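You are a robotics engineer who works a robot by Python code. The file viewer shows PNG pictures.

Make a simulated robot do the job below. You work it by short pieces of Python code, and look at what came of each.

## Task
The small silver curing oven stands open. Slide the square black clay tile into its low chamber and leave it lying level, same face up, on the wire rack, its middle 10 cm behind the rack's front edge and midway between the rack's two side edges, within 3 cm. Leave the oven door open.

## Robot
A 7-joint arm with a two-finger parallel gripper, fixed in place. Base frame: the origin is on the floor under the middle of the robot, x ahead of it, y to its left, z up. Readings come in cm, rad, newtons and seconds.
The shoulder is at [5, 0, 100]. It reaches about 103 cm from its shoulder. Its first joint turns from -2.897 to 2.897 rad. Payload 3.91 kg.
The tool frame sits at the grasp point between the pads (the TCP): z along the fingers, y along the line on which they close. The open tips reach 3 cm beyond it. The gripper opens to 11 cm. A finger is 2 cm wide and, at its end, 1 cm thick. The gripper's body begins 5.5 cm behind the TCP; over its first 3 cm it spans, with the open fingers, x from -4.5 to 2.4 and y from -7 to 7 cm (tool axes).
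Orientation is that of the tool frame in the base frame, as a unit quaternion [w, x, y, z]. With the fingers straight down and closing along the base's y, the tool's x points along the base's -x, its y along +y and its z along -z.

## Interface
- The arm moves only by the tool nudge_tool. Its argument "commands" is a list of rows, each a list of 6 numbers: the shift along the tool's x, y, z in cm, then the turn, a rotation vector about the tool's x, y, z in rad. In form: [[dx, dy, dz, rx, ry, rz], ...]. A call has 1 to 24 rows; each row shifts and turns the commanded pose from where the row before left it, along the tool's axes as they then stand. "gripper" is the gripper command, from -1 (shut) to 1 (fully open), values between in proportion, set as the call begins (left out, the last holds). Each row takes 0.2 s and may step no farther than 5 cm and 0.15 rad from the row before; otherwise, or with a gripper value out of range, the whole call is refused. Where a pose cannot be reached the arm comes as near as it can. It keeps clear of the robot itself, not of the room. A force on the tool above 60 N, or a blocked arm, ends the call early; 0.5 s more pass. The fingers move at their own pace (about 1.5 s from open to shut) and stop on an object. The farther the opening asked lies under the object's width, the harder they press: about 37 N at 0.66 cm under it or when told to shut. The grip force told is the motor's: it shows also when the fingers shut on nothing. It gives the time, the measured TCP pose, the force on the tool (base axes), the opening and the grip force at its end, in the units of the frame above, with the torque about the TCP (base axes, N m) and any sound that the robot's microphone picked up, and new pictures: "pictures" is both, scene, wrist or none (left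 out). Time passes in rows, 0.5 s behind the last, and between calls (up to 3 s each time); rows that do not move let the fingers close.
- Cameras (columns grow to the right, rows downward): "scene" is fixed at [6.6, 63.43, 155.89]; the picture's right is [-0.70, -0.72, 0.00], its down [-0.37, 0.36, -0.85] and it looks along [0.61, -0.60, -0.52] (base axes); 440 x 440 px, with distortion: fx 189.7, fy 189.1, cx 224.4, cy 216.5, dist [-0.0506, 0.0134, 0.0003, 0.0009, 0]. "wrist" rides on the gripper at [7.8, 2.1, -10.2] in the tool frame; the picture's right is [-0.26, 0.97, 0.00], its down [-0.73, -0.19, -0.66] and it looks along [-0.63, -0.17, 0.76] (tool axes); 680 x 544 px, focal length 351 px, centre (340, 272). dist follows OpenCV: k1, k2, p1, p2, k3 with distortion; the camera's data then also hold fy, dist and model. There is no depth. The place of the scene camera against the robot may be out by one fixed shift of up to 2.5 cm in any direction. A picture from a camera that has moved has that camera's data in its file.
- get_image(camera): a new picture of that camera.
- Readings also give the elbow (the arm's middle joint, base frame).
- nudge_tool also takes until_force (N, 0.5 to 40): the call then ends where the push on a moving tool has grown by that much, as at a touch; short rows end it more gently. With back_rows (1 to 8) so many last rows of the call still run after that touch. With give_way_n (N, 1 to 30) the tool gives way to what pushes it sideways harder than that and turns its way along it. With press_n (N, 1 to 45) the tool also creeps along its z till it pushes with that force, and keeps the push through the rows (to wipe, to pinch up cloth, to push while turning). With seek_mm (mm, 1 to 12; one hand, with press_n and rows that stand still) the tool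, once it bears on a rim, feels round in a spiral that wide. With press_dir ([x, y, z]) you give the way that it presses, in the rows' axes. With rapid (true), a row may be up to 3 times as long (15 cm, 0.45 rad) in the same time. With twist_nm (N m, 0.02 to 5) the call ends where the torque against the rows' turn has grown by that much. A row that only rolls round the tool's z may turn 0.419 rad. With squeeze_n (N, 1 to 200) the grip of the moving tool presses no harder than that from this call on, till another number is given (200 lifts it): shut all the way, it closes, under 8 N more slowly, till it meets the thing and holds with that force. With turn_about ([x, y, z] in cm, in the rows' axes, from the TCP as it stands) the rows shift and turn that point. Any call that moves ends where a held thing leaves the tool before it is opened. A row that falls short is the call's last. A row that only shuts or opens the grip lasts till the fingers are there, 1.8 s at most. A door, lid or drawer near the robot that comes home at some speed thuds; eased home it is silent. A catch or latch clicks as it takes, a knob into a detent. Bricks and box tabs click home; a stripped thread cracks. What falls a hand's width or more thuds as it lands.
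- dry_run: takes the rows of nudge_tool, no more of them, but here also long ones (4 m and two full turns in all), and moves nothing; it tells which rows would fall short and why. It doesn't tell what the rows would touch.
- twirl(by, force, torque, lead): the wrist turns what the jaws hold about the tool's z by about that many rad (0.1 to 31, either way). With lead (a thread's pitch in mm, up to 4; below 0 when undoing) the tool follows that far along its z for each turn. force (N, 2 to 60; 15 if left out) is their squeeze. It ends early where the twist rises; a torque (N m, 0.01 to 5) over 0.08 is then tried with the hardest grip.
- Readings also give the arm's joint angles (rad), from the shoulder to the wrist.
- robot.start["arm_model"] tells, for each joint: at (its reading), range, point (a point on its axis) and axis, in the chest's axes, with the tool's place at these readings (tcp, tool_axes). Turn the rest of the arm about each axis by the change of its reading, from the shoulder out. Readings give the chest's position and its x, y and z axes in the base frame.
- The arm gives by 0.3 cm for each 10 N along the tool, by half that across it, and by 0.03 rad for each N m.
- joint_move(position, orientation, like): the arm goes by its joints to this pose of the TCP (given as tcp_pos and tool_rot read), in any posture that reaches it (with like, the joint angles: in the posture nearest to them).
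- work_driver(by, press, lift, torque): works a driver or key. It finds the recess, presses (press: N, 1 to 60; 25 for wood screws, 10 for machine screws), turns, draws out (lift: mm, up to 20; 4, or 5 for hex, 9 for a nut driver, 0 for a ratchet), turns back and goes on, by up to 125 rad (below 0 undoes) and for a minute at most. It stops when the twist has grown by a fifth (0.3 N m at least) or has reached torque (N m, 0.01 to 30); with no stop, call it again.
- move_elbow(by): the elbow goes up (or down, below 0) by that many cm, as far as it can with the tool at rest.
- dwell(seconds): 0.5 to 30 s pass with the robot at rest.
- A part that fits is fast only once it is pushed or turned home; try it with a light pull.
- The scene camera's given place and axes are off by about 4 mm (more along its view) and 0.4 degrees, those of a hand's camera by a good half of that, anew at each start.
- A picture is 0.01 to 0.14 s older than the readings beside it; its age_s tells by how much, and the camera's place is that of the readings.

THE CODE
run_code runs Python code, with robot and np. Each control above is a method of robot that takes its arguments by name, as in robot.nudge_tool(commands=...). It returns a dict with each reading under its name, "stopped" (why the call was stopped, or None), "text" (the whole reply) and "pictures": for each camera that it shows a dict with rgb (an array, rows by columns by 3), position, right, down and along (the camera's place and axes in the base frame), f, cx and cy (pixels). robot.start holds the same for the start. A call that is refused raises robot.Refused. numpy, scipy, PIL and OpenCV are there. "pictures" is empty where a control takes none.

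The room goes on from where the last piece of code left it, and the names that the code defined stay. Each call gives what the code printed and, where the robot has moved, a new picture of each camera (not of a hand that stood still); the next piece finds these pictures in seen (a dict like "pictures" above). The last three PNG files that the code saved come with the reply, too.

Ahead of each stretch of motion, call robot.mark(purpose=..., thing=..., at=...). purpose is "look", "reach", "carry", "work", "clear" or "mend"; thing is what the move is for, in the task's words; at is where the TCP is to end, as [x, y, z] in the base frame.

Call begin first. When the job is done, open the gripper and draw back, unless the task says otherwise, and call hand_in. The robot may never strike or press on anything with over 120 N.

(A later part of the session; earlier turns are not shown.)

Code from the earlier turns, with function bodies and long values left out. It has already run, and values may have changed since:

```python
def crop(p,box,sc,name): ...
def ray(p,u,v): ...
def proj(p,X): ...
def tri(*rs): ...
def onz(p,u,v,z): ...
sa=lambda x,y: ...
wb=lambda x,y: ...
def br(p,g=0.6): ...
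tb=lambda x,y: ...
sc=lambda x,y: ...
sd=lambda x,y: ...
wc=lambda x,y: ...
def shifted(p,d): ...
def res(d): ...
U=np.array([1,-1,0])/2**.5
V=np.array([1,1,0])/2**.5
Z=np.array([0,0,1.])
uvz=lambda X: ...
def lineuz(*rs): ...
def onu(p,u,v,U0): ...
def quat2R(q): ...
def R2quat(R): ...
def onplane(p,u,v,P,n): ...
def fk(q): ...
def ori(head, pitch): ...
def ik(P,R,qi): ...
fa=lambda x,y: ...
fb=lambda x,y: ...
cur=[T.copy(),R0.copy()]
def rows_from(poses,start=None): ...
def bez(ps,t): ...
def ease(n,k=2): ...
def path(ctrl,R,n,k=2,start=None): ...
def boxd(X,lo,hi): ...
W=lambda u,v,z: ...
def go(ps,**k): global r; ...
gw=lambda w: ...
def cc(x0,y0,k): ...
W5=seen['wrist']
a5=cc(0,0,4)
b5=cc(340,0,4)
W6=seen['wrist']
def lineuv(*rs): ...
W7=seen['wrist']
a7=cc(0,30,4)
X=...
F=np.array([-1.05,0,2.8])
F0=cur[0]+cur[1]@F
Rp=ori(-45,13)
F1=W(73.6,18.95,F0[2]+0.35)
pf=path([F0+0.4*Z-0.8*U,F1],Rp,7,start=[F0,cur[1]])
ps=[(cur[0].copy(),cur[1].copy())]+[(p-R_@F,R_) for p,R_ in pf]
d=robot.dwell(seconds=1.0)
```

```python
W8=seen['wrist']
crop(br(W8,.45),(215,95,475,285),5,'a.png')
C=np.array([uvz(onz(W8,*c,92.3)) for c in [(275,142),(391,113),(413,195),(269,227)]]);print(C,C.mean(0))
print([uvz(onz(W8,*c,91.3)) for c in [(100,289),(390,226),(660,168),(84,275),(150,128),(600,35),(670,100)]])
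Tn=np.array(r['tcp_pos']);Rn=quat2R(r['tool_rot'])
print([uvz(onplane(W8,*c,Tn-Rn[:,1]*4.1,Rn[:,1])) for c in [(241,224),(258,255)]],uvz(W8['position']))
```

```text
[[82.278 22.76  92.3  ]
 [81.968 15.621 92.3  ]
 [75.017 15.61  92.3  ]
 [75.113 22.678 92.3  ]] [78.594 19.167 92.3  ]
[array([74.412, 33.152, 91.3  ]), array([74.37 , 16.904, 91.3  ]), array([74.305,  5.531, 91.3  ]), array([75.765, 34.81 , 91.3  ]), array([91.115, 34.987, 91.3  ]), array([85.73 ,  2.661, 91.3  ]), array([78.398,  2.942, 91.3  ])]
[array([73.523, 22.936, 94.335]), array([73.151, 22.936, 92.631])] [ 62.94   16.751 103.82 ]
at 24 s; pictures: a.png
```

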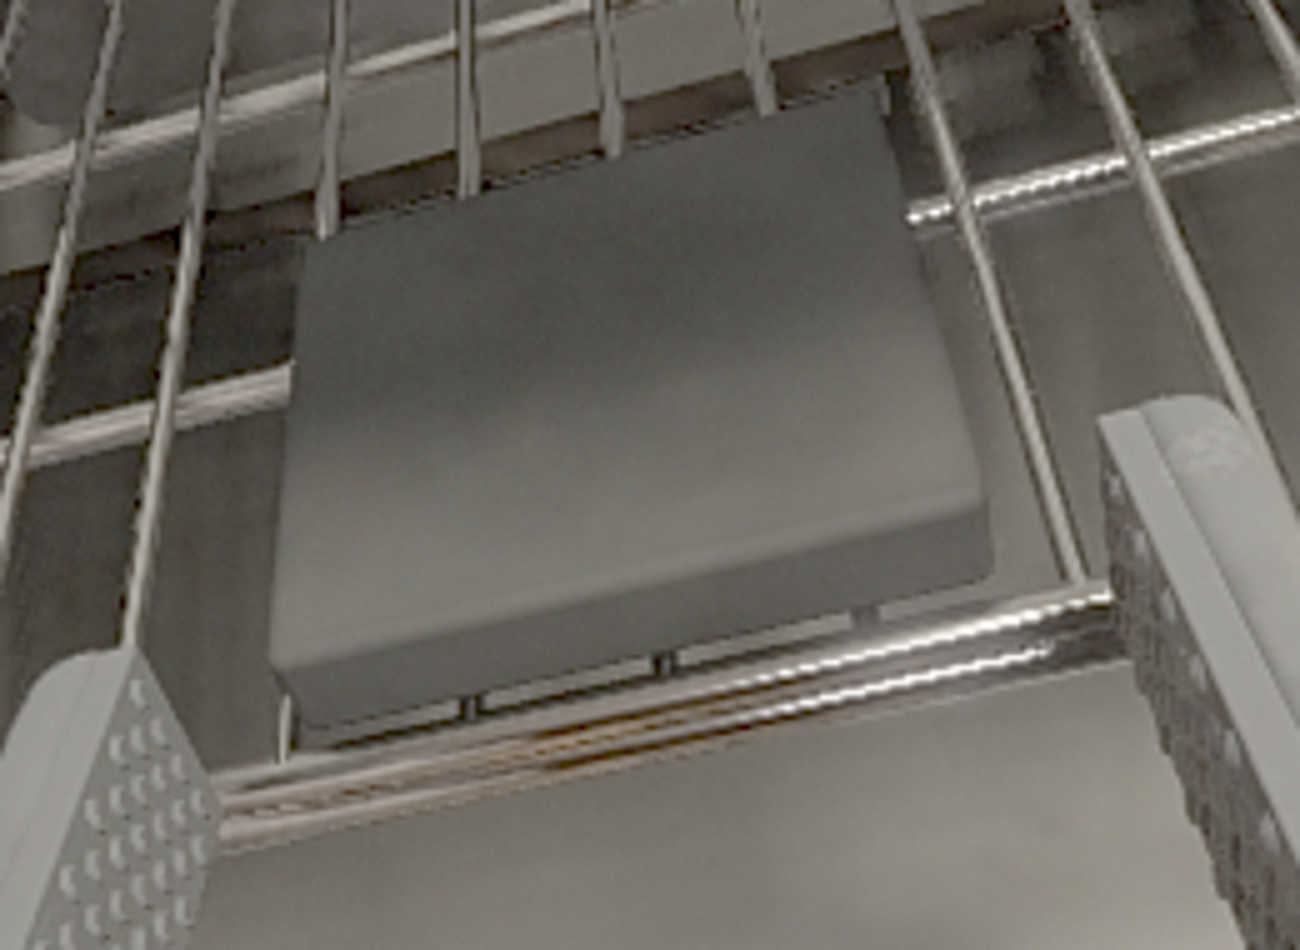

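```python
u0=uvz(cur[0]);print(u0)
ps=[(cur[0].copy(),Rp)]+[(W(u0[0]+du,19.0,z),Rp) for du,z in [(0.3,93.8),(0.7,93.75)]+[(x,93.73) for x in np.linspace(1.15,6.55,13)]+[(6.85,93.73),(7.0,93.73)]]
d=robot.dry_run(commands=rows_from(ps));print(d['text'])
if 'every row' in d['text']:
    robot.mark(purpose='work',thing='square black clay tile',at=ps[-1][0].tolist())
    go(ps,gripper=gw(4.0),until_force=6)
```

```text
[71.108 18.95  93.856]
every row is in reach
t: 29.1
tcp_pos: [68.62, -41.71, 93.98]
tool_rot: [0.238, 0.724, -0.3, 0.574]
contact_force: [-0.5, -0.2, -0.5]
ft_torque: [-0.04, 0.01, 0.0]
width: 4.01
grasp_force: 0.2
joint angles: [1.051, 0.864, 0.73, 1.822, -2.719, 0.937, -0.749]
elbow: [23.98, -28.14, 124.95]
joints allow a turn about the tool's z of: [4.363, -3.142]
chest position: [-0.02, 0.0, 100.06]
chest axes: [[1.0, 0.0, -0.0001], [0.0, 1.0, 0.0], [0.0001, 0.0, 1.0]]
uvz [78.015 19.028 93.98 ] err [-0.046  0.086  0.25 ] [ 0.002  0.002 -0.   ]
at 29 s; pictures: scene, wrist
```

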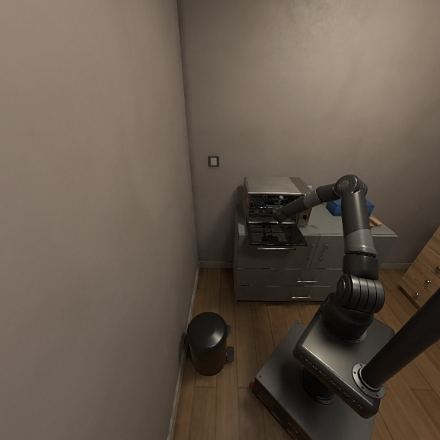

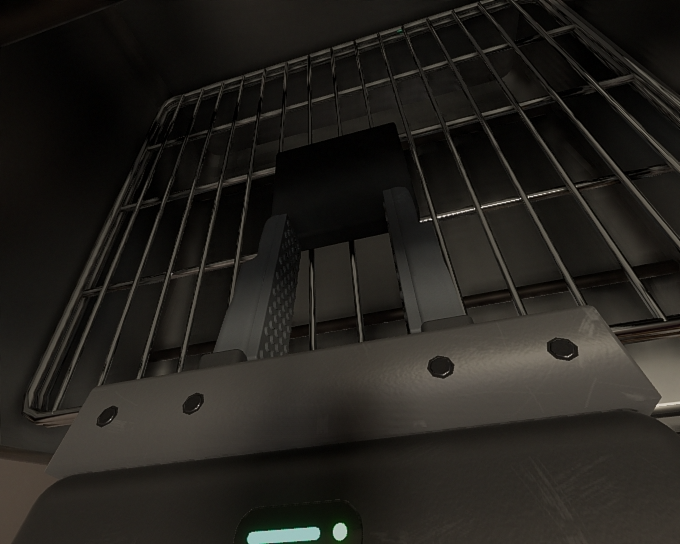

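```python
W9=seen['wrist']
crop(br(W9,.4),(215,95,475,285),5,'a.png')
print([uvz(onz(W9,*c,92.3)) for c in [(276,153),(395,122)]],uvz(onz(W9,335,243,91.4)))
print([uvz(onz(W9,*c,91.3)) for c in [(60,420),(650,333),(28,398),(140,152),(640,70)]])
```

```text
[array([87.937, 22.767, 92.3  ]), array([87.858, 15.639, 92.3  ])] [80.757 19.71  91.4  ]
[array([74.155, 32.427, 91.3  ]), array([74.223,  9.512, 91.3  ]), array([75.404, 34.855, 91.3  ]), array([94.518, 35.045, 91.3  ]), array([88.24 ,  2.752, 91.3  ])]
at 29 s; pictures: a.png
```

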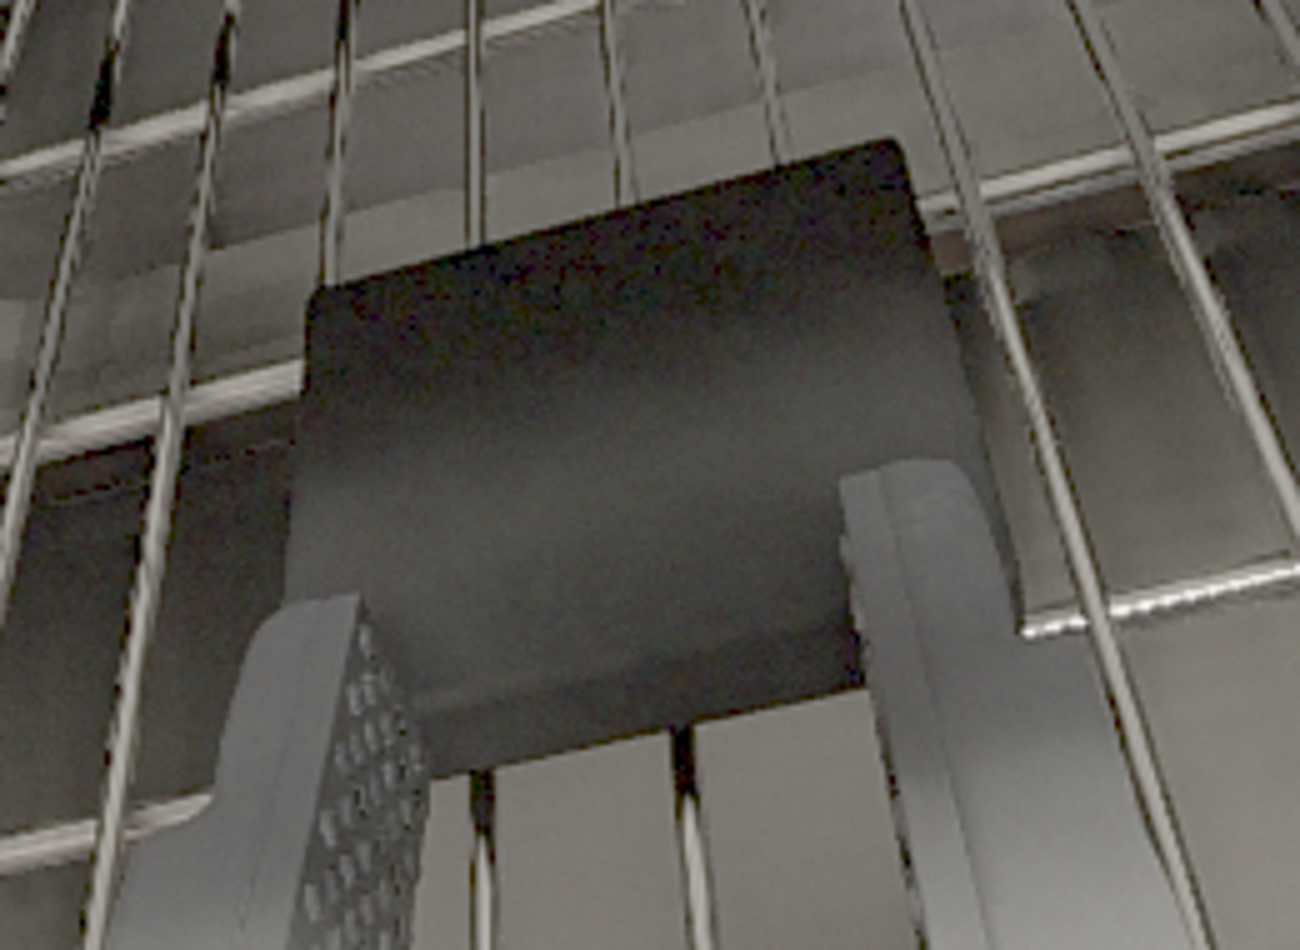

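```python
Pe=W(58,19,100)
robot.mark(purpose='clear',thing='square black clay tile',at=Pe.tolist())
go(path([W(66,19,94.5),Pe],Rp,9,k=1),gripper=1);
```

```text
t: 31.5
tcp_pos: [54.4, -27.66, 100.18]
tool_rot: [0.235, 0.725, -0.298, 0.575]
contact_force: [0.0, -0.2, 0.5]
ft_torque: [-0.01, 0.01, 0.01]
width: 10.99
grasp_force: 0.1
joint angles: [1.176, 0.457, 0.911, 2.377, -2.567, 1.101, -0.565]
elbow: [15.75, -18.21, 136.72]
joints allow a turn about the tool's z of: [4.712, -2.618]
chest position: [-0.03, 0.0, 100.06]
chest axes: [[1.0, 0.0, 0.0], [0.0, 1.0, 0.0], [0.0, 0.0, 1.0]]
uvz [ 58.025  18.908 100.18 ] err [-0.047 -0.083  0.18 ] [0.004 0.001 0.007]
at 31 s; pictures: scene, wrist
```

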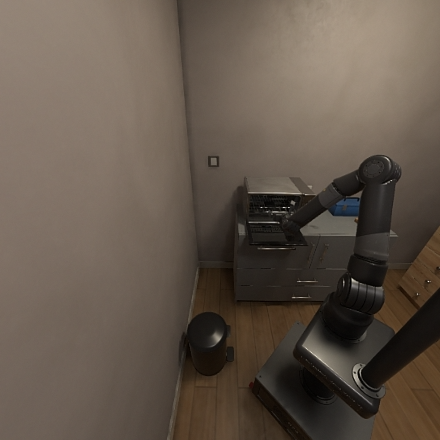

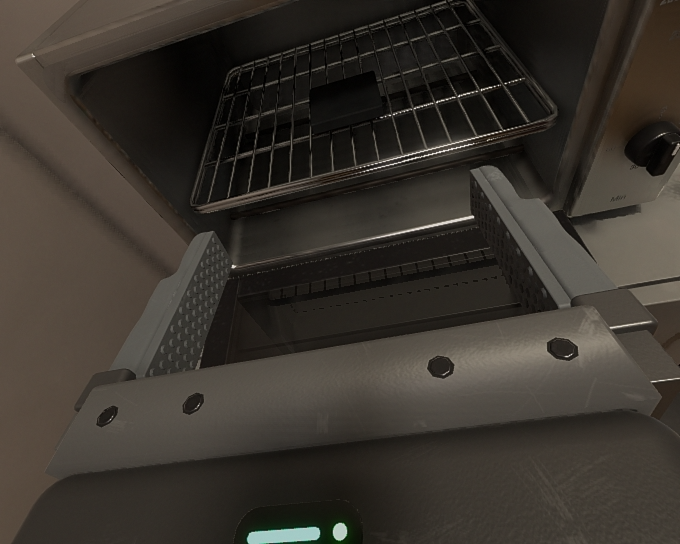

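```python
Wf=seen['wrist']
crop(br(Wf,.45),(180,0,570,230),3.4,'a.png')
C=np.array([uvz(onz(Wf,*c,92.3)) for c in [(309,88),(374,70),(382,107),(311,126)]]);print(C,C.mean(0))
print([uvz(onz(Wf,*c,91.3)) for c in [(205,207),(370,165),(540,122),(194,196),(553,103)]])
```

```text
[[88.113 22.544 92.3  ]
 [87.84  15.473 92.3  ]
 [80.632 15.538 92.3  ]
 [80.74  22.352 92.3  ]] [84.331 18.977 92.3  ]
[array([74.094, 32.874, 91.3  ]), array([74.223, 17.522, 91.3  ]), array([74.303,  4.121, 91.3  ]), array([76.098, 34.428, 91.3  ]), array([76.233,  2.443, 91.3  ])]
at 31 s; pictures: a.png
```

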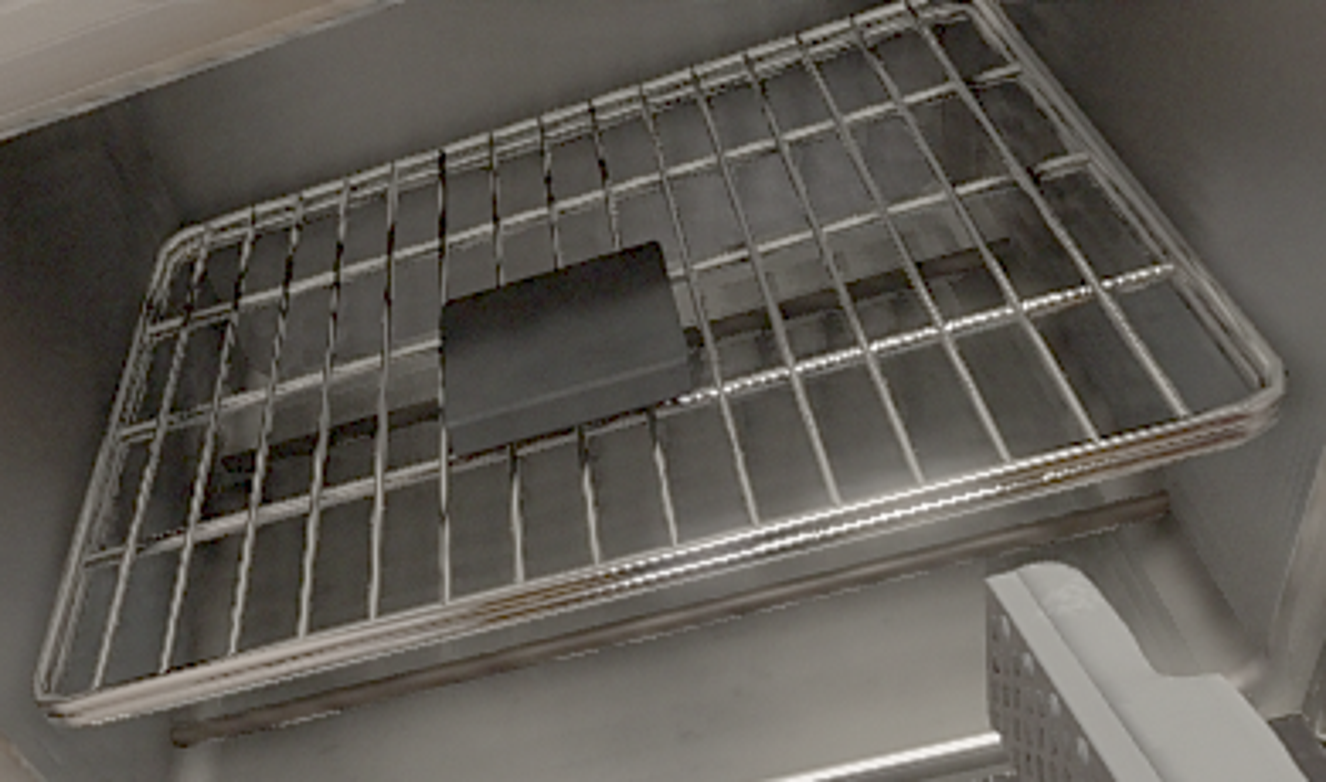

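Request:
hand_in()

```text
Handed in.
```

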